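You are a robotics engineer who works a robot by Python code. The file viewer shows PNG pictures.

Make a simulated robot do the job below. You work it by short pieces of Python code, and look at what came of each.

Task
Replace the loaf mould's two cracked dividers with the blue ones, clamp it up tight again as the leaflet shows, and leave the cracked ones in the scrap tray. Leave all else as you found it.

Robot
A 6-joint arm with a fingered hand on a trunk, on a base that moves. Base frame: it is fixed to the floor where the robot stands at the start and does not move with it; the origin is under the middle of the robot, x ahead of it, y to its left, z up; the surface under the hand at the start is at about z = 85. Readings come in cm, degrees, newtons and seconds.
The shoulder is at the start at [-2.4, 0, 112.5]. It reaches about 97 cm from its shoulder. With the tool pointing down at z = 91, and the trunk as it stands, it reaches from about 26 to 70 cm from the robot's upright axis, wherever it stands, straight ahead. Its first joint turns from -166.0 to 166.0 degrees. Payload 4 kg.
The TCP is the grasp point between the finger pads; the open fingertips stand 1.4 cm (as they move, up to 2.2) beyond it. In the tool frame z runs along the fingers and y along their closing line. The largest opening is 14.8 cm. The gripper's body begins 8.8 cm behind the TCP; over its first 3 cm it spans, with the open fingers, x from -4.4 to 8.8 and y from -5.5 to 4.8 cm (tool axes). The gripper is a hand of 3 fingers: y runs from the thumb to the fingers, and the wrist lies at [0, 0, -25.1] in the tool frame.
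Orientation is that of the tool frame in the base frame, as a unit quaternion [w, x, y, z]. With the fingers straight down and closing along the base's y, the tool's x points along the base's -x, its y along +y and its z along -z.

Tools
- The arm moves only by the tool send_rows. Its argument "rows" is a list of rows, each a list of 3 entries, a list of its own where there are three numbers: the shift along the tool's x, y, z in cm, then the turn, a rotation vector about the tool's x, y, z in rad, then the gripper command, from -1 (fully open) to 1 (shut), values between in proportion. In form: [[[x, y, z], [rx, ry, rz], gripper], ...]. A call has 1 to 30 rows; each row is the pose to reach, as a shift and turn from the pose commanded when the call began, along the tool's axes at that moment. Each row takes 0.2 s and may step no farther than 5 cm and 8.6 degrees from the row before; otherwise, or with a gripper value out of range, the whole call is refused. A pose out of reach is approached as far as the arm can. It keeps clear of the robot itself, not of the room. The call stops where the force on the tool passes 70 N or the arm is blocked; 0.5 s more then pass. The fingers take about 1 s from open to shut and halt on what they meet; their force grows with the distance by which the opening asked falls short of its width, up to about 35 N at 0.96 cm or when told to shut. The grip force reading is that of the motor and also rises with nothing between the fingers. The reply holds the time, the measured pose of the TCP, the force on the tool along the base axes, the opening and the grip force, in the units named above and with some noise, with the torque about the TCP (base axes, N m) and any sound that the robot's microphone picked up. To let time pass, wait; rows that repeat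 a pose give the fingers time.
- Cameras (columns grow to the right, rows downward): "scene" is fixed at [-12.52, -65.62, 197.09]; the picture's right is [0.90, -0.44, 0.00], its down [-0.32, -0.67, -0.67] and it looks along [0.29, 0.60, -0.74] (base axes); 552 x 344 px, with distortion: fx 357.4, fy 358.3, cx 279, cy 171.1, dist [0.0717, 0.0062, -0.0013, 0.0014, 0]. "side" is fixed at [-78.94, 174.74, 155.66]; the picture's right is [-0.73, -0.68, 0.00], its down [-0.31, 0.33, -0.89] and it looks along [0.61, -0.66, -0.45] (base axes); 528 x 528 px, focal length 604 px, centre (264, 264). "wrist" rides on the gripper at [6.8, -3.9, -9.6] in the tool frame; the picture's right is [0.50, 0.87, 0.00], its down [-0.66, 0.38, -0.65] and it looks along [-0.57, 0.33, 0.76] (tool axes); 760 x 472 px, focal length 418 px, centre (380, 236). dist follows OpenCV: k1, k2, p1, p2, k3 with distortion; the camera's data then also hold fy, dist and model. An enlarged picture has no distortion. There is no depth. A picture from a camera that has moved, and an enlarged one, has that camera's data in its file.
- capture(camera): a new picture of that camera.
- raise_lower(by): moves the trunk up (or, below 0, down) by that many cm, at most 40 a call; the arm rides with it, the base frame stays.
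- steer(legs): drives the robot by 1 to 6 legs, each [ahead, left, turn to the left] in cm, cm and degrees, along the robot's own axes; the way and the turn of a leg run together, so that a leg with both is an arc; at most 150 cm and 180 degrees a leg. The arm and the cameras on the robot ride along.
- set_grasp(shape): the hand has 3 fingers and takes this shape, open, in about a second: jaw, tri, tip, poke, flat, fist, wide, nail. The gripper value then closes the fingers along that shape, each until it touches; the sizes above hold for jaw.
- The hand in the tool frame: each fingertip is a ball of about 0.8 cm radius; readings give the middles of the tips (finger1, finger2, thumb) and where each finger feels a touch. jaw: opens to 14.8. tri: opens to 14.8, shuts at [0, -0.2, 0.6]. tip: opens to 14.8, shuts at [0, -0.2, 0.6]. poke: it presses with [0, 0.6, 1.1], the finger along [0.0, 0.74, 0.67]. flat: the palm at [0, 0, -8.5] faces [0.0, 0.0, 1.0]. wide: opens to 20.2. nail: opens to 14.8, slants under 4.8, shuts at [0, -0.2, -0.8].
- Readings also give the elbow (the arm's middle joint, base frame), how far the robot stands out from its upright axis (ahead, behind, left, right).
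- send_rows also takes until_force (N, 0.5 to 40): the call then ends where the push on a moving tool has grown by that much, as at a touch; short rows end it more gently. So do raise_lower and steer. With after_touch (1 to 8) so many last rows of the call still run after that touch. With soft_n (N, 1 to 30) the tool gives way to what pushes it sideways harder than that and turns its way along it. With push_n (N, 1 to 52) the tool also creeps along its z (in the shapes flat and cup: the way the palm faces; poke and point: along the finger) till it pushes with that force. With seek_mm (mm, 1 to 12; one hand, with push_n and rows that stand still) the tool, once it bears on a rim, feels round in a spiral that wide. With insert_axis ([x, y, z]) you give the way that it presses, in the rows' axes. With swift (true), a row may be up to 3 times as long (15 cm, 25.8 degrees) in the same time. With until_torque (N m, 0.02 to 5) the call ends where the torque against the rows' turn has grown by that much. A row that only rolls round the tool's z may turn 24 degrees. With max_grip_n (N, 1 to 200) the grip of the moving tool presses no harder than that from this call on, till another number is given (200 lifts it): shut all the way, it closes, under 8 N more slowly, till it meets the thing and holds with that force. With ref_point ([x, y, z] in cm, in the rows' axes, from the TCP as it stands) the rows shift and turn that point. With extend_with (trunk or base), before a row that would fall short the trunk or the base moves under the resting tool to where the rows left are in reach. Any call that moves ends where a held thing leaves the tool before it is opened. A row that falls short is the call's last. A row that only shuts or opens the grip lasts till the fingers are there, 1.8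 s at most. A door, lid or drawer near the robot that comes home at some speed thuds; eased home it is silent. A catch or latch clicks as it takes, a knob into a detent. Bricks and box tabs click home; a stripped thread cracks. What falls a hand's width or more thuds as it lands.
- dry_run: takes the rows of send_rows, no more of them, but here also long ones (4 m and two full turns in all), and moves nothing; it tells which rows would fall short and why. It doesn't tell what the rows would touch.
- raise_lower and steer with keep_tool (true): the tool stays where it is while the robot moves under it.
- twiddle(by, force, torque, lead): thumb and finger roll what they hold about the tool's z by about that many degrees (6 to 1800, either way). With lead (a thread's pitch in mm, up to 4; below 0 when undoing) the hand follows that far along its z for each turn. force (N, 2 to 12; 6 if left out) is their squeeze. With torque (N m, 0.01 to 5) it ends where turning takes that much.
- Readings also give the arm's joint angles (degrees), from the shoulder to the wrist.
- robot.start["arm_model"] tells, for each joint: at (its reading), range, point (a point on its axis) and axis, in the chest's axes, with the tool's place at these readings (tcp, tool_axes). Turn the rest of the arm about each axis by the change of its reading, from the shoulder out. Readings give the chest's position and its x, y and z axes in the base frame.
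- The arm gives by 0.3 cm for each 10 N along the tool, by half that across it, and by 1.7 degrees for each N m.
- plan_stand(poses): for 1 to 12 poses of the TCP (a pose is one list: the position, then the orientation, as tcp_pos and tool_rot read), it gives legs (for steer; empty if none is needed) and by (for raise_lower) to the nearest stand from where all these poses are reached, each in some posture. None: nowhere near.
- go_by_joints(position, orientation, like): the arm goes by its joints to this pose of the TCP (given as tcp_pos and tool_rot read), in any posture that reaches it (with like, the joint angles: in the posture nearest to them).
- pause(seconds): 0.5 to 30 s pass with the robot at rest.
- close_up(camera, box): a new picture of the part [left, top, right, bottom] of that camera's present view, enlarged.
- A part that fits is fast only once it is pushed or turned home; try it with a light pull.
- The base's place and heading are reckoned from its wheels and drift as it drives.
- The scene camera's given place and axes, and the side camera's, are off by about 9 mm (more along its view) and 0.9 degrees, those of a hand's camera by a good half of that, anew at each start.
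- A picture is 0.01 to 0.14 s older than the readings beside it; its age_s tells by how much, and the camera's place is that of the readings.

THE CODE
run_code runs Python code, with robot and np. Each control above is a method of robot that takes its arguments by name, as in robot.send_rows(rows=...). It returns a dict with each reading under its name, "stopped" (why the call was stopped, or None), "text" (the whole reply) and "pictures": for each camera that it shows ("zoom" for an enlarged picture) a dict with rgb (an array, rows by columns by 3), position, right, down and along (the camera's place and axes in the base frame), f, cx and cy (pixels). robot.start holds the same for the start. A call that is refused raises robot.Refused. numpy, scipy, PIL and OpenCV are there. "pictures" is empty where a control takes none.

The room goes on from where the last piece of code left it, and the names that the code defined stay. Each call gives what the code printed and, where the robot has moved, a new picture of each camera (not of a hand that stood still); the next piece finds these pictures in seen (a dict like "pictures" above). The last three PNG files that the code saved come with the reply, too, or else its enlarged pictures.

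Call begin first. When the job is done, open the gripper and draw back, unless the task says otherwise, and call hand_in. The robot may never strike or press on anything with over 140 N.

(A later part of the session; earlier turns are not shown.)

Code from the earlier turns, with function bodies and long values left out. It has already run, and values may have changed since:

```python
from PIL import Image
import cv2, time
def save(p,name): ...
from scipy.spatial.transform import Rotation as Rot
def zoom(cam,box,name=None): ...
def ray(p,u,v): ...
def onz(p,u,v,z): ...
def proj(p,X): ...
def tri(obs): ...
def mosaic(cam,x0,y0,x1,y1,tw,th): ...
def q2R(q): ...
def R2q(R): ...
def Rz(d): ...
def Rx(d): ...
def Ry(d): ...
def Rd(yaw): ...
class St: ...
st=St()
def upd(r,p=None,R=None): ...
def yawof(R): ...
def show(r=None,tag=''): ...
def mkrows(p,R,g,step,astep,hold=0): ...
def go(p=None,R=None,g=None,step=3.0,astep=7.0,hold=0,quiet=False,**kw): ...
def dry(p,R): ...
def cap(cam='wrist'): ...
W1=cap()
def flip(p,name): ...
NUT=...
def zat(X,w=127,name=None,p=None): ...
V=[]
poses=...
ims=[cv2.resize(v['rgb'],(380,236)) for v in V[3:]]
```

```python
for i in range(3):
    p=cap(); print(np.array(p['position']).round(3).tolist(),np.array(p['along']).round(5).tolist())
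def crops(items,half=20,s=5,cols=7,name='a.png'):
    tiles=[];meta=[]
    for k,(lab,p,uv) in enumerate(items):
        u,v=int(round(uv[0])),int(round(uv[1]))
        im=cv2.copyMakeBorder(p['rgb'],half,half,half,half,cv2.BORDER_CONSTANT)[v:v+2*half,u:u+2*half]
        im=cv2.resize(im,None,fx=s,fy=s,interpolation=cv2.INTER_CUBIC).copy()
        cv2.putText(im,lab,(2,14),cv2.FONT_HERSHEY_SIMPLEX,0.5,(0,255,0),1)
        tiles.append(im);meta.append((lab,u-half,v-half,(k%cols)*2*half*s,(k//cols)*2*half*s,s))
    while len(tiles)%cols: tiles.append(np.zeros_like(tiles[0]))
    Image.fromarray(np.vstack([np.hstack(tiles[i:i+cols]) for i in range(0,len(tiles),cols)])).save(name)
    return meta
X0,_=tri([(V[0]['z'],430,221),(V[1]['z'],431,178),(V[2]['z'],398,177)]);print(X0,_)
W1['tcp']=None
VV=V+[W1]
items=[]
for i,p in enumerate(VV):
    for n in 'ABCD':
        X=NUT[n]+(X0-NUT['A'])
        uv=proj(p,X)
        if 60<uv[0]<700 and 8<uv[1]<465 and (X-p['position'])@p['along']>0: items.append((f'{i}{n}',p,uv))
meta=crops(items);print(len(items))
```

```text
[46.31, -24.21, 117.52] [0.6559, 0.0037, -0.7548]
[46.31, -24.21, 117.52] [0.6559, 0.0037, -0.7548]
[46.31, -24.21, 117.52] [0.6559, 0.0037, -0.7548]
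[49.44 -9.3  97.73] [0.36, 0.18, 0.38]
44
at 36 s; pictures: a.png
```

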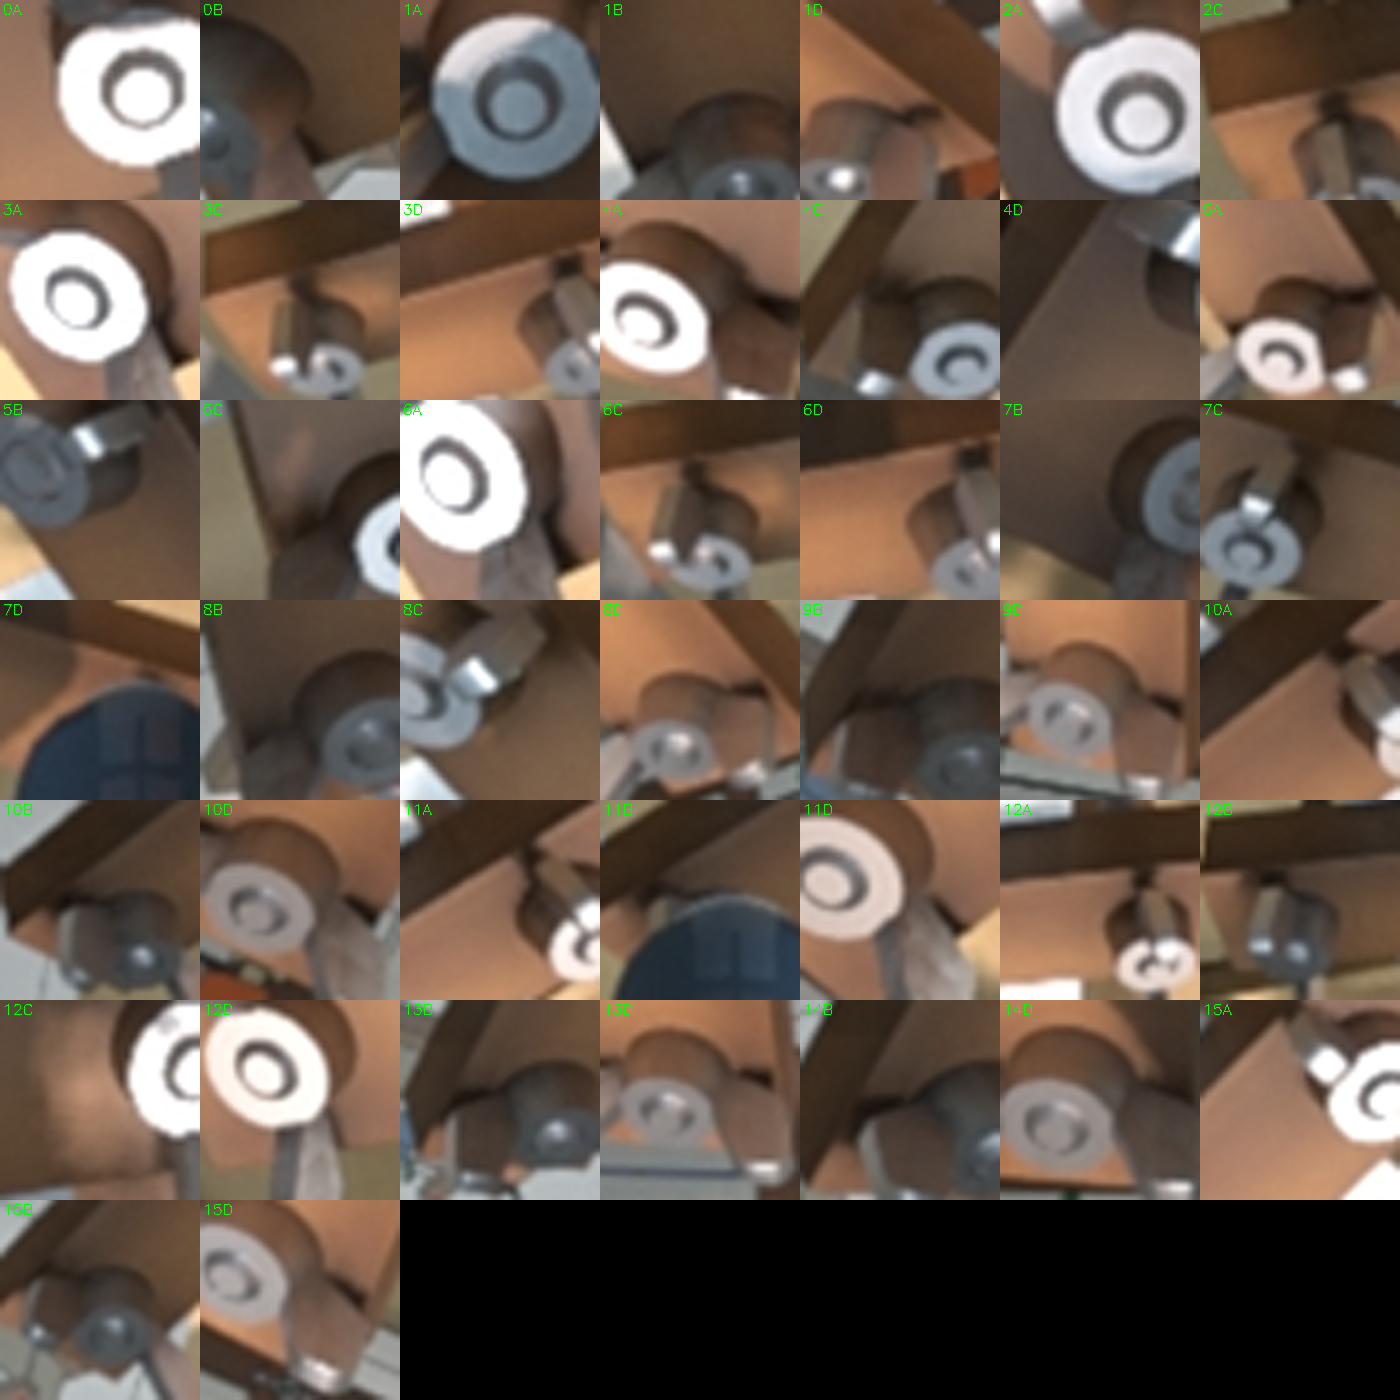

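```python
from scipy.optimize import least_squares
picks={'0A':(143,89),'1A':(519,98),'2A':(1141,113),'3A':(78,297),'3C':(331,370),'3D':(577,372),'4A':(646,319),'4C':(961,362),'5A':(1280,357),'5B':(34,470),'6A':(455,475),'6C':(717,564),'6D':(971,573),'7C':(1252,549),'8B':(375,741),'8C':(422,690),'8D':(673,750),'9B':(962,765),'9D':(1070,719),'10B':(141,958),'10D':(259,910),'11D':(834,878),'12A':(1155,965),'12B':(1296,955),'12D':(267,1068),'13B':(552,1135),'13D':(667,1110),'14D':(1057,1125),'15B':(114,1334),'15D':(232,1274)}
OBS=[]
for lab,u0,v0,tx,ty,s in meta:
    if lab in picks:
        OBS.append((VV[int(lab[:-1])],lab[-1],u0+(picks[lab][0]-tx+.5)/s-.5,v0+(picks[lab][1]-ty+.5)/s-.5,lab))
def Cm(p): return np.array([p['right'],p['down'],p['along']],float).T
def corr(p,c):
    q=dict(p);C=Cm(p);q['position']=np.array(p['position'])+C@c[:3];C2=C@Rot.from_rotvec(c[3:6]).as_matrix()
    q['right'],q['down'],q['along']=C2.T;return q
def res(x):
    P=dict(zip('ABCD',x[6:18].reshape(4,3)))
    e=[proj(corr(p,x[:6]),P[n])-[u,v] for p,n,u,v,l in OBS]
    return np.concatenate(e+[x[:3]/0.5*0.3,x[3:6]/0.01*0.3])
x0=np.r_[np.zeros(6),np.concatenate([NUT[n] for n in 'ABCD'])]
sol=least_squares(res,x0,loss='soft_l1');x=sol.x
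print(x[:3],np.degrees(x[3:6]));print(x[6:].reshape(4,3));print({o[4]:e.round(1).tolist() for o,e in zip(OBS,res(x)[:-6].reshape(-1,2))})
J=sol.jac;print('sd',np.sqrt(np.diag(np.linalg.inv(J.T@J)))*0.4)
CAL=x[:6].copy();NUT=dict(zip('ABCD',x[6:18].reshape(4,3).copy()))
# nominal camera in tool
Cs=[v['R'].T@Cm(v) for v in V];CT=Rot.from_matrix(np.array(Cs)).mean().as_matrix();PT=np.mean([v['R'].T@(v['position']-v['tcp']) for v in V],0);print(CT.round(4).tolist(),PT)
for a,b in ['AB','CD','AC','BD','AD','BC']:
    d=NUT[b]-NUT[a];print(a,b,np.linalg.norm(d).round(2),np.degrees(np.arctan2(d[1],d[0])).round(2))
```

```text
[-0.19  0.35  1.14] [ 0.26 -0.21 -0.35]
[[ 49.38  -9.43  99.07]
 [ 62.88 -10.77  99.01]
 [ 47.59 -29.26  99.13]
 [ 60.93 -30.63  99.11]]
{'0A': [-0.0, -0.4], '1A': [1.0, 0.5], '2A': [-1.4, 0.0], '3A': [-2.2, 1.5], '3C': [-2.3, 0.5], '3D': [0.3, -0.1], '4A': [-0.6, -1.3], '4C': [-0.4, -1.6], '5A': [-0.2, -0.0], '5B': [0.3, 0.4], '6A': [1.5, 0.4], '6C': [-0.0, -0.4], '6D': [3.4, 0.3], '7C': [0.6, -0.2], '8B': [-0.2, -0.3], '8C': [-1.4, 0.8], '8D': [-1.0, 0.1], '9B': [0.7, -1.0], '9D': [-0.4, -0.6], '10B': [-1.4, 0.4], '10D': [-0.8, -0.0], '11D': [1.0, -0.5], '12A': [-0.2, -1.2], '12B': [-0.6, -1.3], '12D': [0.6, -0.8], '13B': [1.0, 1.2], '13D': [0.7, 1.5], '14D': [1.5, -0.6], '15B': [-0.5, 1.1], '15D': [0.1, 1.0]}
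sd [0.03 0.05 0.05 0.   0.   0.   0.01 0.01 0.06 0.03 0.03 0.08 0.03 0.04
 0.08 0.02 0.02 0.06]
[[0.5001, -0.655, -0.5665], [0.866, 0.378, 0.3275], [-0.0004, -0.6543, 0.7562]] [ 6.76 -3.88 -9.6 ]
A B 13.57 -5.66
C D 13.41 -5.85
A C 19.91 -95.17
B D 19.95 -95.61
A D 24.13 -61.41
B C 23.99 -129.59
at 36 s; pictures: none, as the robot has not moved
```

```python
for i in range(5):
    r=robot.pause(seconds=0.5);p=cap(); print(r['tcp_pos'],r['tool_rot'],np.array(p['position']).round(3).tolist(),np.array(p['along']).round(5).tolist(),r['joint angles'],r['robot x, y, heading'])
print(p['f'],p['cx'],p['cy'],p.keys())
r=robot.set_grasp(shape='tip');print(r['text'])
for g in [0,0.3,0.5,0.6,0.7,0.8,0.9,1]:
    r=go(g=g,hold=1,quiet=True);print(g,r['grip_width'],r['fingertips'],r['finger_force'])
```

```text
[54.27, -24.04, 107.75] [0.0, 0.257, 0.966, 0.001] [46.31, -24.21, 117.52] [0.656, 0.0037, -0.7548] [24.4, 33.7, 0.0, 64.8, 3.5, 74.6, -85.3] [0.11, 0.19, -0.0]
[54.27, -24.04, 107.75] [0.0, 0.257, 0.966, 0.001] [46.32, -24.21, 117.51] [0.6559, 0.0037, -0.7548] [24.4, 33.7, 0.0, 64.8, 3.5, 74.6, -85.3] [0.11, 0.19, -0.0]
[54.27, -24.04, 107.75] [0.0, 0.257, 0.966, 0.001] [46.31, -24.21, 117.51] [0.6559, 0.0037, -0.7548] [24.4, 33.7, 0.0, 64.8, 3.5, 74.6, -85.3] [0.11, 0.19, -0.0]
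[54.27, -24.04, 107.75] [0.0, 0.257, 0.966, 0.001] [46.31, -24.21, 117.51] [0.6559, 0.0037, -0.7548] [24.4, 33.7, 0.0, 64.8, 3.5, 74.6, -85.3] [0.11, 0.19, -0.0]
[54.27, -24.04, 107.74] [0.0, 0.257, 0.966, 0.001] [46.32, -24.21, 117.51] [0.6559, 0.0037, -0.7548] [24.4, 33.7, 0.0, 64.8, 3.5, 74.6, -85.3] [0.11, 0.19, -0.0]
418.5 380.0 236.0 dict_keys(['position', 'right', 'down', 'along', 'f', 'cx', 'cy', 'age_s', 'rgb', 'tcp', 'R'])
clock: 39.2
tcp_pos: [54.27, -24.04, 107.75]
tool_rot: [0.0, 0.257, 0.966, 0.001]
contact_force: [-0.2, 0.1, -0.7]
torque: [0.0, -0.01, 0.03]
grip_width: 14.78
finger_force: 0.0
shape: tip
fingertips: [[7.09, 4.15, 0.62], [-7.11, 4.12, 0.6], [0.06, -8.2, 0.59]]
joint angles: [24.4, 33.7, 0.0, 64.8, 3.5, 74.6, -85.3]
elbow: [22.84, -9.83, 138.7]
trunk travel left (down, up): [-27.5, 4.2]
robot x, y, heading: [0.11, 0.19, -0.0]
stands out: [63.3, 27.8, 35.0, 32.4]
chest position: [-5.57, 0.0, 113.01]
chest axes: [[0.9912, 0.0, -0.1322], [0.0, 1.0, 0.0], [0.1322, 0.0, 0.9912]]
0 7.43 [[3.81, 2.14, 0.51], [-3.94, 2.22, 0.48], [0.07, -4.54, 0.58]] 0.1
0.3 5.13 [[2.87, 1.72, 0.62], [-2.91, 1.77, 0.6], [-0.02, -3.46, 0.58]] 0.0
0.5 3.76 [[2.1, 1.21, 0.56], [-2.12, 1.17, 0.56], [-0.01, -2.61, 0.46]] 0.1
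0.6 2.93 [[1.79, 1.13, 0.52], [-1.77, 1.05, 0.52], [0.01, -2.26, 0.53]] 0.1
0.7 2.24 [[1.49, 0.85, 0.54], [-1.49, 0.93, 0.48], [-0.01, -1.87, 0.52]] 0.0
0.8 1.46 [[1.28, 0.74, 0.48], [-1.3, 0.71, 0.54], [-0.06, -1.51, 0.58]] 0.1
0.9 0.83 [[0.91, 0.63, 0.59], [-0.98, 0.49, 0.59], [0.05, -1.19, 0.54]] 0.1
1 0.01 [[0.48, 0.39, 0.5], [-0.45, 0.36, 0.51], [0.03, -0.5, 0.53]] 35.0
at 50 s; pictures: scene, wrist, side
```

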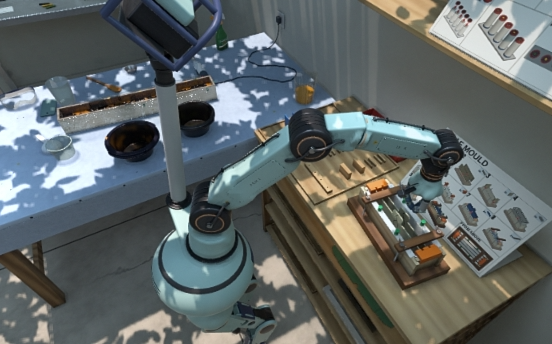

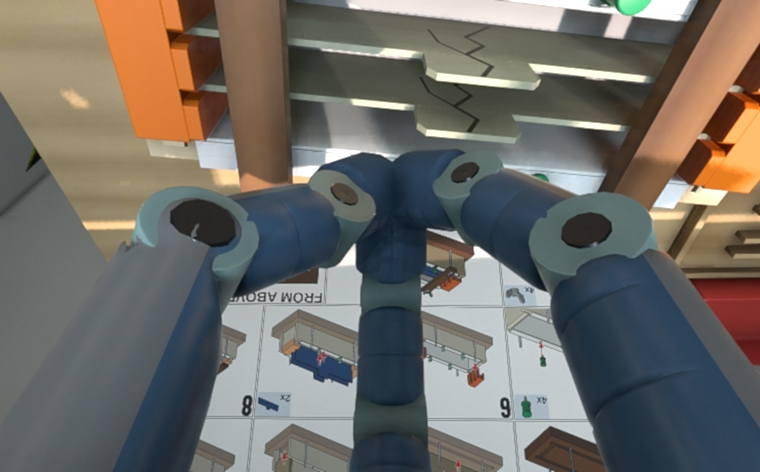

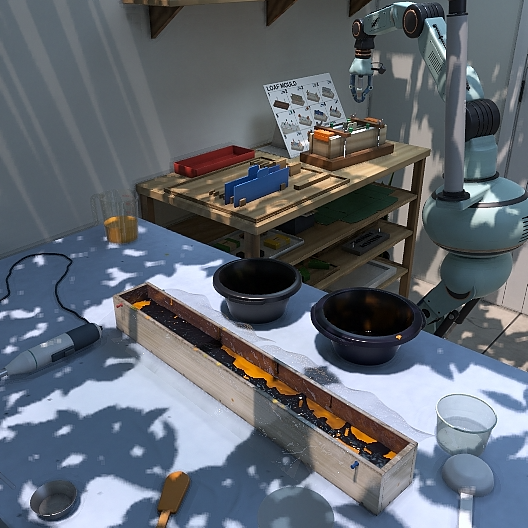

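```python
import datetime;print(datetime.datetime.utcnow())
def tcpc(p):
    R=Cm(p)@CT.T;U,_,Vt=np.linalg.svd(R);R=U@Vt
    return np.array(p['position'])-R@PT,R
for v,(P,R) in zip(V[3:],poses):
    pc,Rc=tcpc(v);print(pc-P,np.degrees(Rot.from_matrix(Rc@R.T).as_rotvec()),'| read-cam',v['tcp']-pc,np.degrees(Rot.from_matrix(v['R']@Rc.T).as_rotvec()))
for sh in ['jaw','nail']:
    r=robot.set_grasp(shape=sh);st.g=-1
    for g in [0,0.3,0.5,0.6,0.7,0.8,0.9,1]:
        r=go(g=g,hold=1,quiet=True);print(sh,g,r['grip_width'],r['fingertips'],r['finger_force'])
        if g==0.8: save(cap(),sh+'.png')
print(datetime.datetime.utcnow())
```

```text
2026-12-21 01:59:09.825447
[ 0.4   0.24 -0.14] [-0.21 -0.14 -0.13] | read-cam [-0.05  0.08  0.04] [ 0.02 -0.03  0.03]
[0.04 0.01 0.17] [ 0.3   0.05 -0.11] | read-cam [ 0.04 -0.1   0.  ] [ 0.04 -0.09  0.05]
[ 0.08 -0.05  0.12] [-0.04 -0.15  0.08] | read-cam [-0.01  0.02 -0.11] [ 0.13 -0.1  -0.06]
[-0.03  0.1  -0.13] [-0.17 -0.12 -0.02] | read-cam [ 0.02 -0.06 -0.02] [-0.01  0.05 -0.08]
[0.07 0.03 0.03] [ 0.22 -0.13  0.18] | read-cam [-0.07 -0.01  0.1 ] [-0.04  0.03 -0.17]
[ 0.03 -0.1   0.  ] [ 0.11 -0.07  0.13] | read-cam [-0.03  0.14  0.1 ] [ 0.08 -0.04  0.03]
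[ 0.12 -0.01 -0.09] [ 0.11  0.15 -0.13] | read-cam [ 0.07 -0.03 -0.11] [-0.13 -0.1  -0.02]
[-0.07  0.06  0.14] [ 0.07 -0.   -0.02] | read-cam [ 0.16 -0.05 -0.11] [0.16 0.   0.02]
[ 0.11 -0.06  0.07] [-0.12  0.1   0.04] | read-cam [-0.06 -0.    0.07] [-0.02  0.01  0.02]
[0.03 0.09 0.13] [ 0.06 -0.01 -0.1 ] | read-cam [ 0.08 -0.15 -0.15] [ 0.09 -0.05  0.02]
[ 0.15 -0.09 -0.  ] [ 0.23 -0.02  0.09] | read-cam [ 0.15 -0.    0.08] [0.11 0.04 0.11]
[ 0.12 -0.19 -0.06] [ 0.08 -0.12  0.21] | read-cam [0.05 0.02 0.03] [ 0.04  0.09 -0.  ]
jaw 0 7.33 [[3.86, 2.19, 0.64], [-3.82, 2.19, 0.6], [0.0, -4.52, 0.64]] 0.1
jaw 0.3 5.26 [[2.89, 1.63, 0.54], [-2.9, 1.71, 0.66], [0.02, -3.37, 0.57]] 0.0
jaw 0.5 3.59 [[2.28, 1.33, 0.5], [-2.32, 1.31, 0.65], [-0.03, -2.65, 0.6]] 0.0
jaw 0.6 3.02 [[1.94, 1.1, 0.55], [-1.87, 1.06, 0.53], [-0.01, -2.16, 0.48]] 0.0
jaw 0.7 2.32 [[1.59, 0.91, 0.56], [-1.53, 1.05, 0.6], [-0.04, -1.88, 0.61]] 0.0
jaw 0.8 1.49 [[1.24, 0.72, 0.5], [-1.27, 0.72, 0.48], [0.0, -1.47, 0.5]] 0.0
jaw 0.9 0.58 [[0.86, 0.5, 0.49], [-0.88, 0.51, 0.6], [0.0, -1.14, 0.64]] 0.0
jaw 1 0.0 [[0.53, 0.43, 0.46], [-0.47, 0.4, 0.54], [-0.07, -0.37, 0.5]] 35.0
nail 0 7.27 [[3.85, 2.19, 0.64], [-3.81, 2.25, 0.61], [-0.03, -4.52, 0.57]] 0.1
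nail 0.3 5.04 [[2.86, 1.71, -0.65], [-2.75, 1.66, -0.62], [-0.05, -3.41, -0.49]] 0.0
nail 0.5 3.82 [[2.31, 1.31, -0.87], [-2.37, 1.29, -0.77], [-0.03, -2.66, -0.81]] 0.1
nail 0.6 2.78 [[2.03, 1.13, -0.8], [-2.07, 1.13, -0.78], [0.04, -2.28, -0.79]] 0.0
nail 0.7 2.06 [[1.59, 0.9, -0.76], [-1.59, 0.81, -0.8], [-0.06, -1.8, -0.79]] 0.0
nail 0.8 1.49 [[1.27, 0.72, -0.92], [-1.27, 0.66, -0.86], [-0.07, -1.54, -0.91]] 0.0
nail 0.9 0.58 [[0.68, 0.36, -1.02], [-0.71, 0.41, -0.91], [0.07, -0.9, -1.1]] 0.0
nail 1 0.0 [[0.51, 0.3, -0.87], [-0.59, 0.33, -0.89], [0.07, -0.43, -0.9]] 35.0
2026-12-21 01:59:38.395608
at 73 s; pictures: scene, wrist, side, jaw.png, nail.png
```

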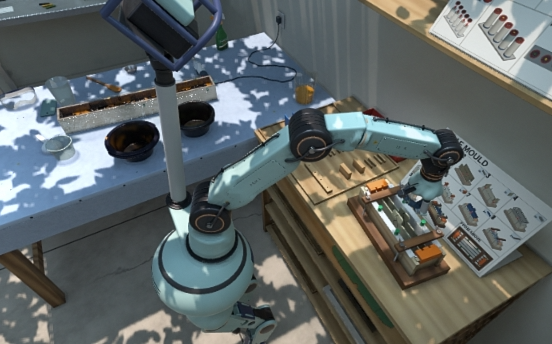

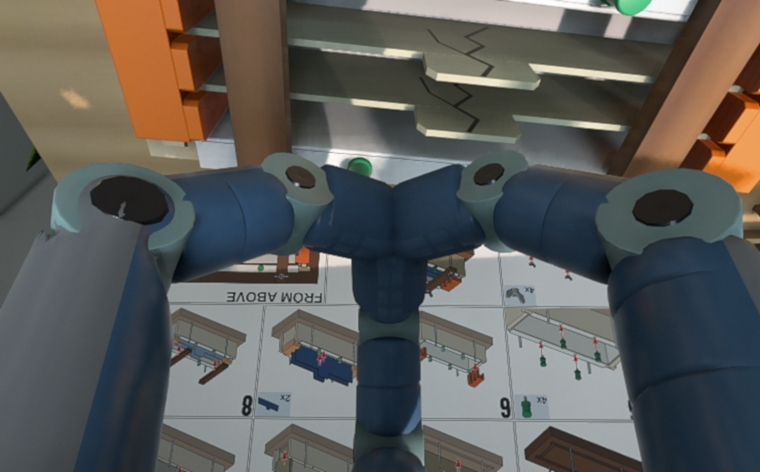

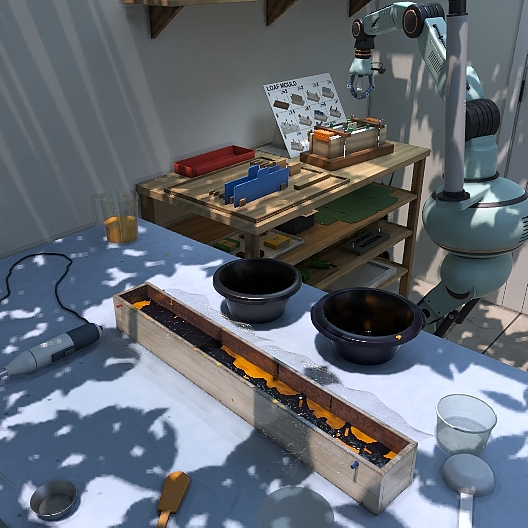

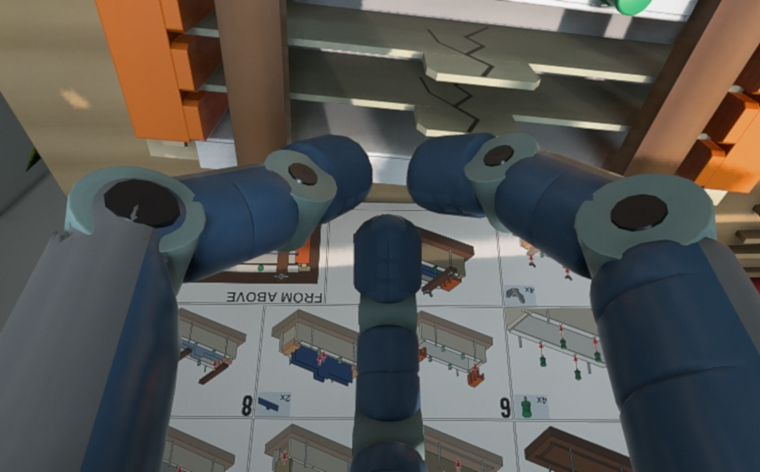

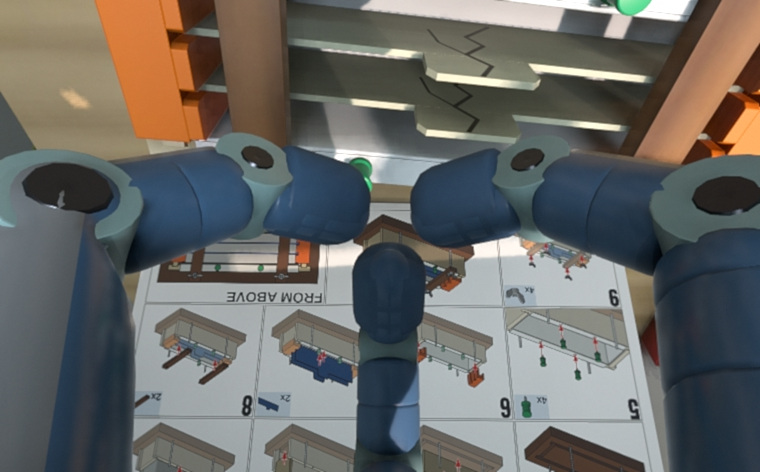

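```python
cc=lambda p:corr(p,CAL)
a,b,c=[cc(V[i]['z']) for i in range(3)]
print('hub',*tri([(a,430,221),(b,431,178),(c,398,177)]))
print('stud',*tri([(a,430,229),(b,431,185),(c,398,185)]))
print('bar +y corner',*tri([(a,612,237),(c,204,82)]))
print('bar -y corner',*tri([(b,243,55),(c,322,303),(a,527,2)]))
print('wing-y',*tri([(a,362,125),(b,288,285),(c,460,355)]))
print('wing+y',*tri([(a,492,390),(b,585,165),(c,325,80)]))
h=NUT['A'][2]
print('hub dia',np.linalg.norm(onz(b,364,178,h)-onz(b,498,178,h)),'hole',np.linalg.norm(onz(b,397,178,h)-onz(b,465,178,h)),'stud top',np.linalg.norm(onz(b,410,185,h)-onz(b,452,185,h)))
print('wing thick',np.linalg.norm(onz(c,437,340,100)-onz(c,472,328,100)))
r=robot.set_grasp(shape='tip');st.g=-1
r=go(g=0.7,hold=1)
p=cap();q=cc(p);pc,Rc=tcpc(p);im=p['rgb'].copy()
for t in r['fingertips']:
    X=pc+Rc@np.array(t);uv=proj(q,X);rad=0.8*q['f']/((X-q['position'])@q['along'])
    cv2.circle(im,tuple(int(round(k)) for k in uv),int(rad),(255,0,0),1)
Image.fromarray(im).save('a.png')
```

```text
hub [49.4  -9.45 99.05] [0.04, 0.03, 0.05]
stud [49.4  -9.45 99.22] [0.04, 0.03, 0.05]
bar +y corner [48.1  -8.04 98.23] [0.05, 0.05]
bar -y corner [ 47.81 -10.55  98.23] [0.04, 0.08, 0.07]
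wing-y [ 49.26 -10.89 100.02] [0.02, 0.03, 0.03]
wing+y [ 49.53  -8.06 100.01] [0.04, 0.01, 0.04]
hub dia 1.2398249146608464 hole 0.6291648262092505 stud top 0.3897138136566515
wing thick 0.346999418124399
 t 76.9 p [ 54.27 -24.04 107.75] yaw -29.8 z [0.001, 0.002, -1.0] F [0.3, -0.1, 0.2] T [-0.01, 0.04, 0.03] w 2.19 ff 0.0
at 77 s; pictures: scene, wrist, side, a.png
```

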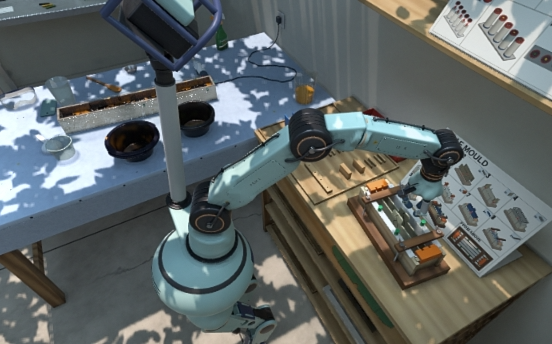

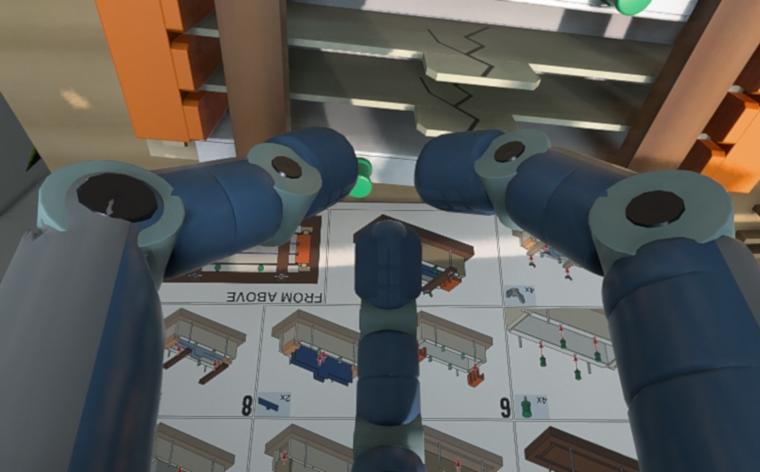

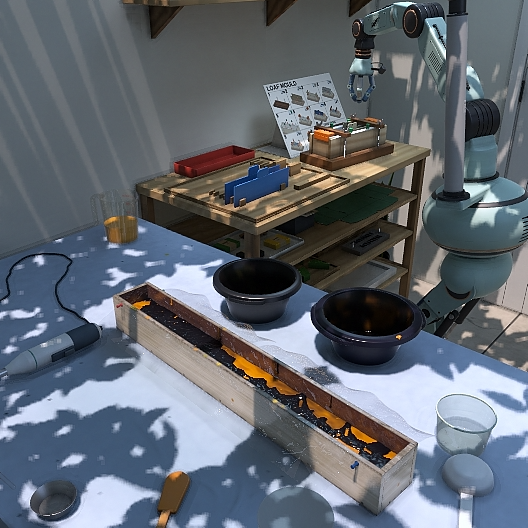

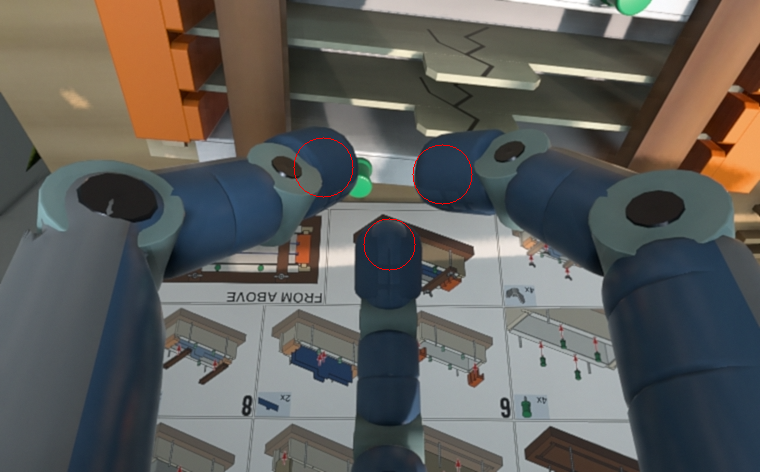

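```python
print('pin near A',*tri([(cc(V[2]),465,186),(cc(W1),458,99)]))
print('pin near C',*tri([(cc(V[2]),516,317),(cc(V[8]),2*(872-760),2*(289-236))]))
print('pin near D',*tri([(cc(V[2]),706,267),(cc(W1),235,133),(cc(V[14]),359,186)]))
print('pin near B',*tri([(cc(W1),366,205),(cc(V[14]),544,201)]))
def sync():
    p=cap();pc,Rc=tcpc(p);print('cam-derived minus commanded',pc-st.p,np.degrees(Rot.from_matrix(Rc@st.R.T).as_rotvec()));return p
NUT['A']=np.array([49.39,-9.44,99.06])
go([*NUT['A'][:2],106],Rd(-95.5),g=0.55,astep=8)
go([*NUT['A'][:2],102],step=1.5,hold=2)
p=sync();z=zat(NUT['A'],250,'a.png',p)
print(proj(cc(z),NUT['A']))
```

```text
pin near A [ 50.76 -14.65  98.49] [0.07, 0.07]
pin near C [ 49.81 -24.15  98.81] [0.13, 0.13]
pin near D [ 59.63 -25.5   98.56] [0.03, 0.05, 0.02]
pin near B [ 60.26 -15.69  98.79] [0.09, 0.09]
 t 79.2 p [ 49.16  -9.5  106.17] yaw -95.6 z [0.001, -0.001, -1.0] F [0.2, -0.3, -0.1] T [0.01, 0.02, 0.0] w 3.44 ff 0.0  
 t 80.2 p [ 49.56  -9.42 102.1 ] yaw -95.4 z [-0.001, -0.001, -1.0] F [-0.1, 0.5, 0.0] T [0.0, 0.03, -0.01] w 3.44 ff 0.0  
cam-derived minus commanded [-0.05  0.09  0.05] [0.01 0.03 0.03]
[404.91 193.25]
at 80 s; pictures: scene, wrist, side, a.png
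```

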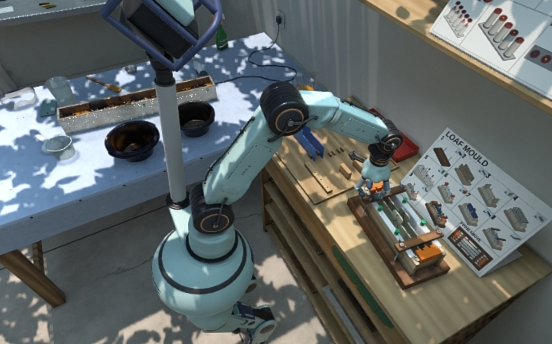

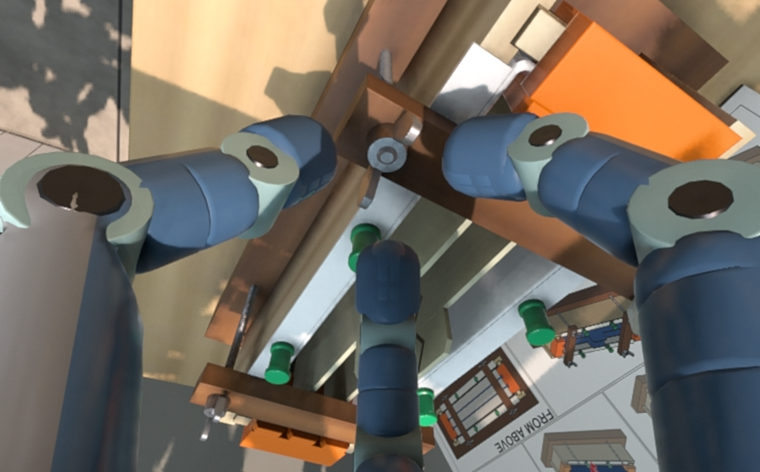

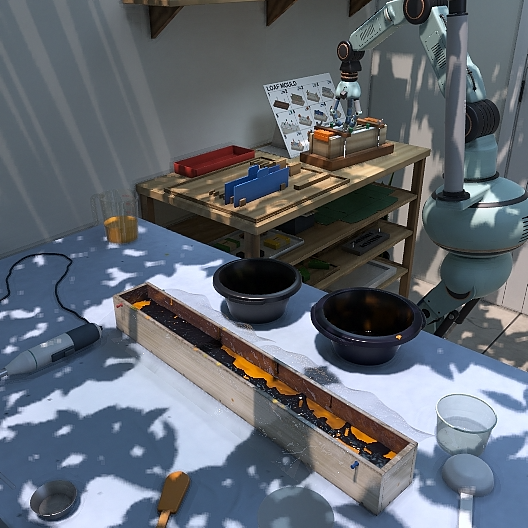

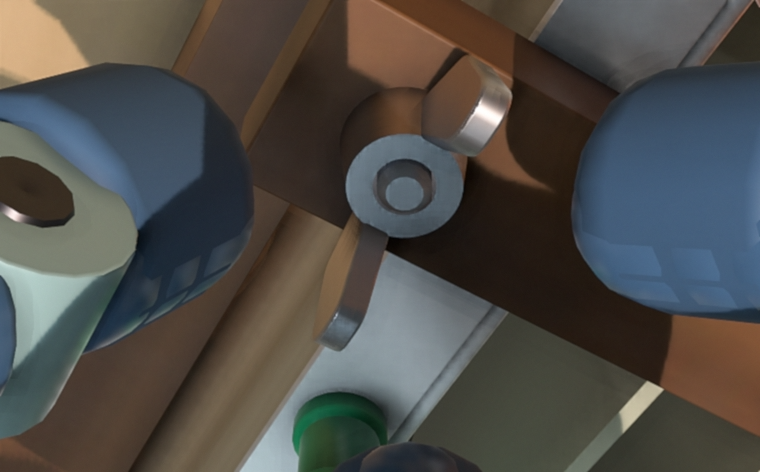

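```python
r=go([49.42,-9.46,99.75],step=0.8,hold=1,until_force=4)
p=sync()
r=go(g=1,hold=2,max_grip_n=10);print(r['text'])
p=cap();z=zat(NUT['A'],250,'a.png',p)
def zs(X,w=92,name=None,cam='scene'):
    p=robot.start['pictures'][cam];u,v=proj(p,X);H,W=p['rgb'].shape[:2];h=w*H/W
    l=np.clip(u-w/2,0,W-w);t=np.clip(v-h/2,0,H-h)
    return zoom(cam,[round(l),round(t),round(l+w),round(t+h)],name)
zs(NUT['A'],92,'b.png');zs(NUT['A'],88,'c.png','side');
```

```text
t 81.5 p [49.58 -9.32 99.96] yaw -95.4 z [-0.001, -0.001, -1.0] F [-0.7, 0.1, -0.6] T [0.02, -0.02, 0.0] w 3.44 ff 0.1  
cam-derived minus commanded [-0.06  0.12 -0.04] [0.02 0.04 0.11]
 t 83.4 p [ 49.61  -9.53 100.02] yaw -95.4 z [0.001, -0.001, -1.0] F [3.5, -3.1, 3.4] T [-0.05, 0.0, 0.01] w 0.78 ff 5.2  
clock: 83.4
tcp_pos: [49.61, -9.53, 100.02]
tool_rot: [0.001, 0.74, 0.673, 0.0]
contact_force: [3.5, -3.1, 3.4]
mean force: [0.93, -0.82, 0.87]
torque: [-0.05, 0.0, 0.01]
grip_width: 0.78
finger_force: 5.2
shape: tip
fingertips: [[0.6, 0.5, 0.33], [-0.57, 0.48, 0.54], [0.03, -0.85, 0.35]]
touch: [-, -, [0.01, -0.69, 1.04]]
joint angles: [10.7, 23.9, 0.0, 95.1, 1.6, 53.4, -6.0]
elbow: [20.11, -3.5, 142.67]
joints allow a turn about the tool's z of: [170.0, -160.0]
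trunk travel left (down, up): [-27.5, 4.2]
robot x, y, heading: [0.11, 0.19, -0.0]
stands out: [54.7, 27.8, 35.0, 26.0]
chest position: [-5.54, -0.03, 113.02]
chest axes: [[0.9912, 0.0, -0.1323], [0.0001, 1.0, 0.0003], [0.1323, -0.0003, 0.9912]]
at 83 s; pictures: scene, wrist, side, a.png, b.png, c.png
```

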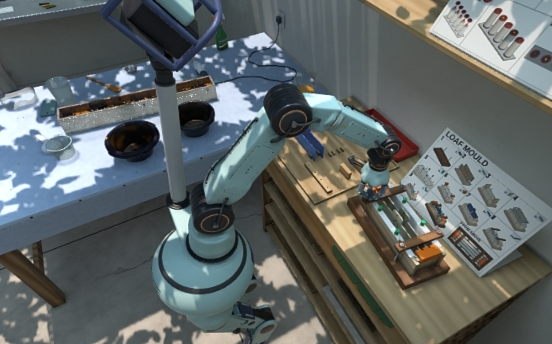

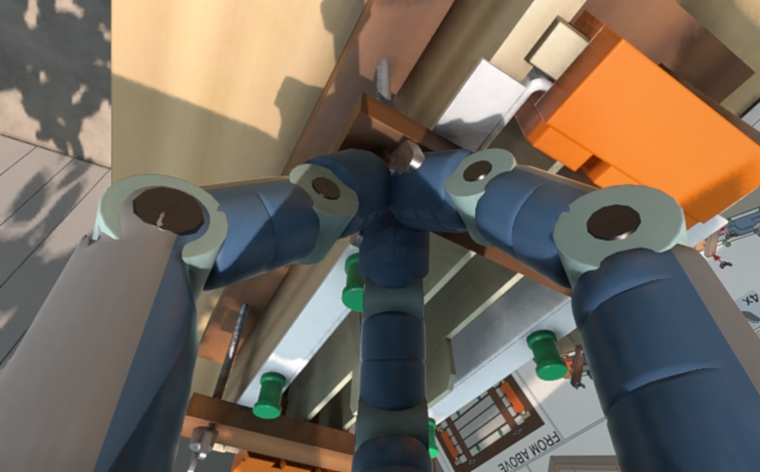

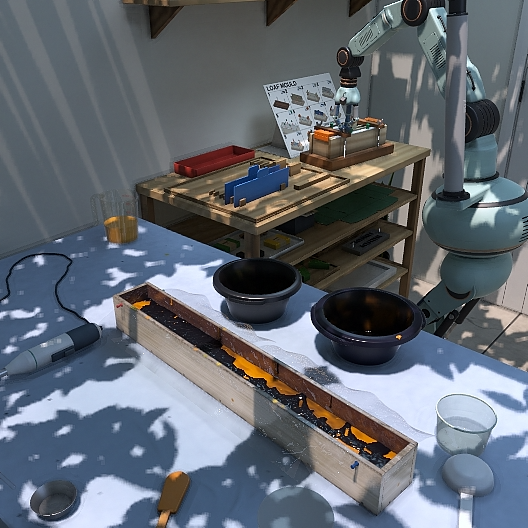

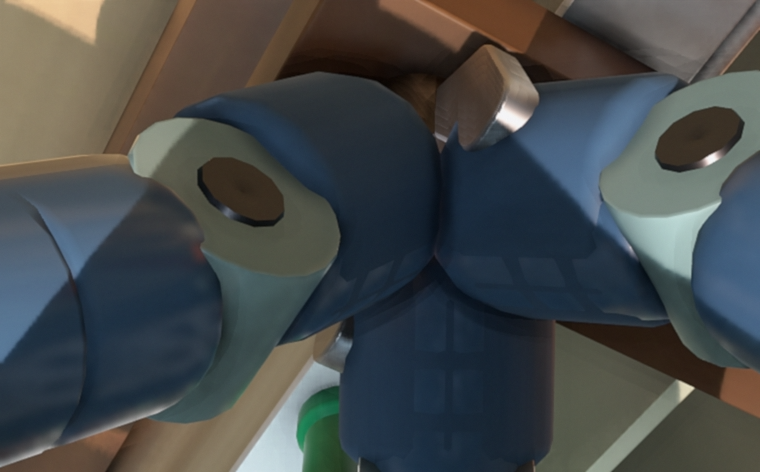

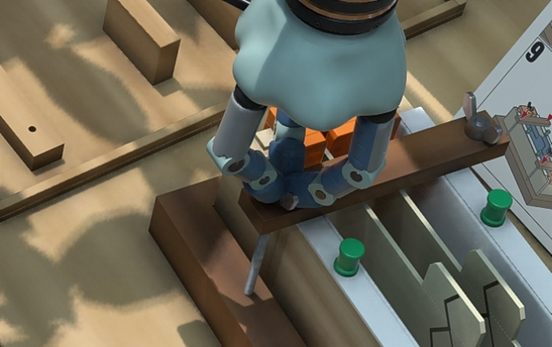

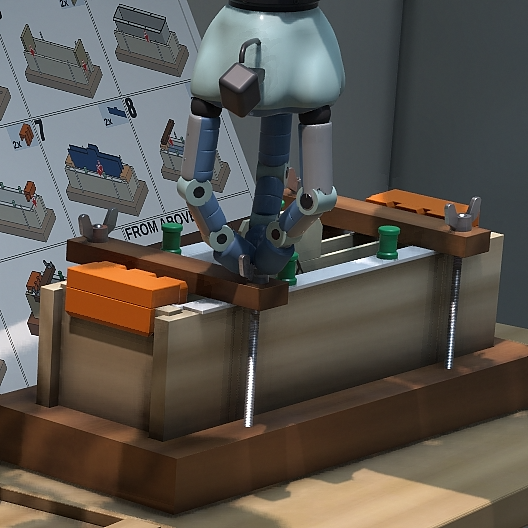

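```python
r=robot.pause(seconds=1);print(r['text'])
p=sync()
go(g=0.55,hold=1)
go([*NUT['A'][:2],103],step=1.5)
go([55.0,-10.0,103],g=1,hold=1,max_grip_n=10)
go([55.0,-10.0,100.8],step=1,hold=1)
r=go([55.0,-10.0,98.8],step=0.1,until_force=2);print(r['text'])
p=cap();print(tcpc(p)[0])
r=robot.pause(seconds=0.5);print(r['text'])
```

```text
clock: 84.4
tcp_pos: [49.59, -9.52, 100.05]
tool_rot: [0.001, 0.741, 0.672, 0.0]
contact_force: [2.3, -2.4, 3.4]
mean force: [2.41, -2.63, 3.45]
torque: [-0.06, 0.0, 0.01]
grip_width: 0.67
finger_force: 9.8
shape: tip
fingertips: [[0.62, 0.5, 0.39], [-0.57, 0.48, 0.54], [0.03, -0.85, 0.35]]
touch: [-, -, [0.04, -0.71, 0.96]]
joint angles: [10.7, 23.9, 0.0, 95.1, 1.6, 53.4, -6.0]
elbow: [20.09, -3.01, 142.41]
trunk travel left (down, up): [-27.5, 4.2]
robot x, y, heading: [0.11, 0.19, -0.0]
stands out: [54.7, 27.8, 35.0, 26.0]
chest position: [-5.56, -0.03, 113.01]
chest axes: [[0.9912, 0.0, -0.1323], [0.0, 1.0, 0.0002], [0.1323, -0.0002, 0.9912]]
cam-derived minus commanded [0.17 0.05 0.22] [-0.11 -0.16 -0.06]
 t 86.0 p [ 49.58  -9.52 100.05] yaw -95.5 z [-0.0, -0.003, -1.0] F [0.5, -1.2, 0.6] T [-0.04, 0.0, 0.01] w 3.42 ff 0.0  
 t 87.1 p [ 49.36  -9.42 102.97] yaw -95.5 z [0.003, -0.003, -1.0] F [0.4, 0.6, 1.4] T [-0.01, -0.01, 0.01] w 3.42 ff 0.1  
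 t 88.1 p [ 55.13 -10.09 102.91] yaw -95.5 z [-0.0, -0.003, -1.0] F [-0.1, -0.1, 0.1] T [0.01, -0.04, 0.0] w 0.69 ff 0.0  
 t 89.3 p [ 55.02 -10.03 100.98] yaw -95.5 z [-0.0, -0.003, -1.0] F [-0.3, -0.6, 0.3] T [-0.05, 0.01, 0.0] w 0.01 ff 9.8  
 t 92.5 p [55.24 -9.96 99.55] yaw -95.5 z [-0.0, -0.003, -1.0] F [0.5, 0.1, 0.2] T [-0.05, -0.02, 0.0] w 0.01 ff 10.6 STOP: stopped in row 14: the force on the tool changed by as much as was asked; the commanded pose now lies on the row's line, as far along as the tool got
clock: 92.5
tcp_pos: [55.24, -9.96, 99.55]
tool_rot: [0.001, 0.74, 0.672, -0.001]
contact_force: [0.5, 0.1, 0.2]
torque: [-0.05, -0.02, 0.0]
grip_width: 0.01
finger_force: 10.6
shape: tip
fingertips: [[0.54, 0.23, 0.57], [-0.5, 0.42, 0.64], [-0.03, -0.65, 0.63]]
joint angles: [10.1, 32.0, 0.0, 81.1, 1.5, 59.3, -5.3]
elbow: [24.17, -3.96, 138.91]
joints allow a turn about the tool's z of: [170.0, -160.0]
trunk travel left (down, up): [-27.5, 4.2]
robot x, y, heading: [0.11, 0.19, -0.0]
stands out: [60.1, 27.8, 35.0, 26.0]
chest position: [-5.57, 0.0, 113.01]
chest axes: [[0.9912, 0.0, -0.1322], [0.0, 1.0, 0.0], [0.1322, 0.0, 0.9912]]
stopped in row 14: the force on the tool changed by as much as was asked; the commanded pose now lies on the row's line, as far along as the tool got
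[55.04 -9.93 99.63]
clock: 93.0
tcp_pos: [55.08, -10.1, 99.63]
tool_rot: [0.001, 0.74, 0.672, 0.0]
contact_force: [0.5, -0.1, 0.8]
mean force: [0.23, 0.42, 0.57]
torque: [-0.02, 0.04, 0.03]
grip_width: 0.01
finger_force: 9.9
shape: tip
fingertips: [[0.54, 0.23, 0.57], [-0.5, 0.42, 0.64], [-0.03, -0.65, 0.63]]
joint angles: [10.2, 32.0, 0.0, 81.2, 1.5, 59.3, -5.4]
elbow: [24.17, -3.96, 138.91]
trunk travel left (down, up): [-27.5, 4.2]
robot x, y, heading: [0.11, 0.19, -0.0]
stands out: [60.1, 27.8, 35.0, 26.0]
chest position: [-5.57, 0.0, 113.01]
chest axes: [[0.9912, 0.0, -0.1322], [0.0, 1.0, 0.0], [0.1322, 0.0, 0.9912]]
at 93 s; pictures: scene, wrist, side
```

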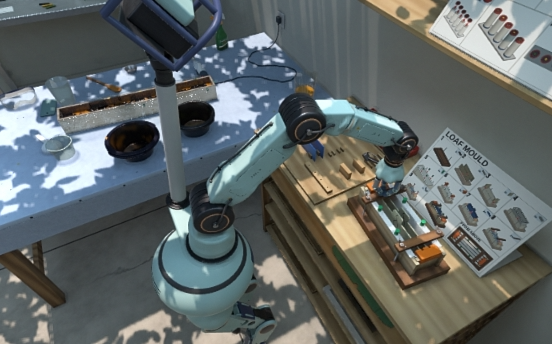

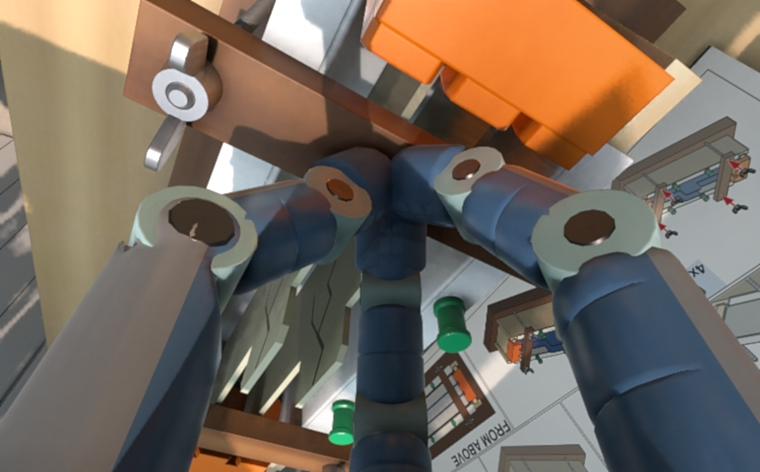

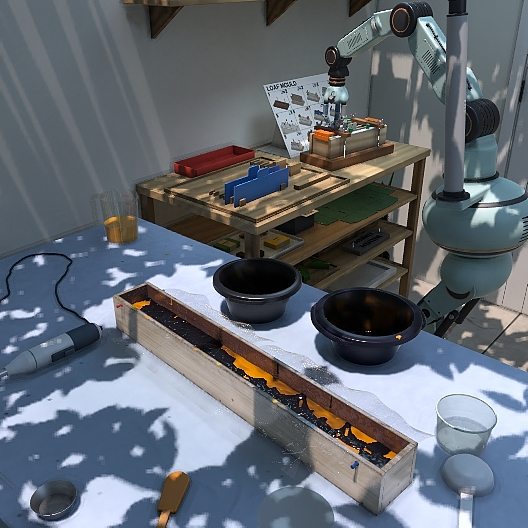

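```python
def fs(r=None):
    r=r or st.last
    print('   w',r['grip_width'],'ff',r['finger_force'],'tips',r['fingertips'],'touch',r.get('touch'),'F',r.get('mean force',r['contact_force']),'T',r['torque'],r['stopped'] or '')
def tc(): return tcpc(cap())[0]
for z_ in [99.5,99.4,99.3]:
    r=go([55.04,-9.95,z_],hold=3,quiet=True);fs();print(z_,tc())
go([55,-10,103],step=1.5,quiet=True)
go([49.42,-9.5,103],g=0.6,hold=2,quiet=True)
r=go([49.42,-9.5,99.5],step=0.5,hold=2,until_force=5);print(tc())
for g in [0.7,0.76,0.82,0.88]:
    r=go(g=g,hold=3,quiet=True,max_grip_n=10);fs();print(g,tc())
p=cap();z=zat(NUT['A'],250,'a.png',p)
```

```text
w 0.01 ff 10.1 tips [[0.54, 0.23, 0.57], [-0.5, 0.42, 0.64], [-0.03, -0.65, 0.63]] touch None F [0.5, -0.65, 2.26] T [-0.01, -0.03, 0.01] 
99.5 [ 54.9  -10.07  99.63]
   w 0.01 ff 10.2 tips [[0.54, 0.23, 0.57], [-0.49, 0.4, 0.64], [-0.03, -0.65, 0.63]] touch None F [1.69, 0.79, 4.66] T [-0.04, -0.05, 0.05] 
99.4 [ 54.88 -10.11  99.61]
   w 0.01 ff 10.1 tips [[0.54, 0.23, 0.57], [-0.49, 0.4, 0.64], [-0.03, -0.65, 0.63]] touch None F [0.56, 0.37, 7.25] T [-0.04, -0.03, 0.0] 
99.3 [ 54.9 -10.1  99.6]
 t 99.7 p [49.21 -9.62 99.65] yaw -95.4 z [0.0, 0.0, -1.0] F [-0.5, 0.3, -0.5] T [0.0, 0.0, 0.01] w 3.01 ff 0.1  
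[49.16 -9.57 99.61]
 t 101.9 p [49.26 -9.63 99.67] yaw -95.4 z [-0.001, -0.001, -1.0] F [0.1, -0.6, 0.1] T [0.01, -0.01, 0.02] w 2.27 ff 0.0 STOP: stopped in row 4: the held thing left the tool; the commanded pose is now the measured one
   w 2.27 ff 0.0 tips [[1.85, 1.0, 0.66], [-1.89, 0.98, 0.72], [-0.05, -1.95, 0.62]] touch None F [2.65, -0.24, 0.54] T [0.01, -0.01, 0.02] stopped in row 4: the held thing left the tool; the commanded pose is now the measured one
0.7 [49.21 -9.59 99.63]
   w 1.77 ff 0.0 tips [[1.5, 0.92, 0.63], [-1.51, 0.83, 0.62], [0.02, -1.67, 0.63]] touch [None, [-1.39, 0.11, 0.54], None] F [0.88, -0.1, 0.18] T [0.0, -0.04, 0.0] 
0.76 [49.35 -9.57 99.74]
   w 1.41 ff 2.5 tips [[0.84, 0.54, 0.21], [-0.68, 0.72, 0.31], [0.01, -0.93, 0.27]] touch [[0.47, 0.32, 0.79], [-0.67, 0.11, 0.23], [0.19, -0.65, 1.02]] F [2.83, 0.14, 1.81] T [0.0, 0.02, 0.02] 
0.82 [49.48 -9.57 99.88]
   w 1.18 ff 8.9 tips [[0.72, 0.48, 0.28], [-0.61, 0.66, 0.31], [0.06, -0.87, 0.3]] touch [None, [-0.44, 0.22, 0.4], [0.11, -0.67, 1.01]] F [2.8, 0.78, 4.47] T [0.04, -0.01, 0.02] 
0.88 [49.48 -9.54 99.92]
at 106 s; pictures: scene, wrist, side, a.png
```

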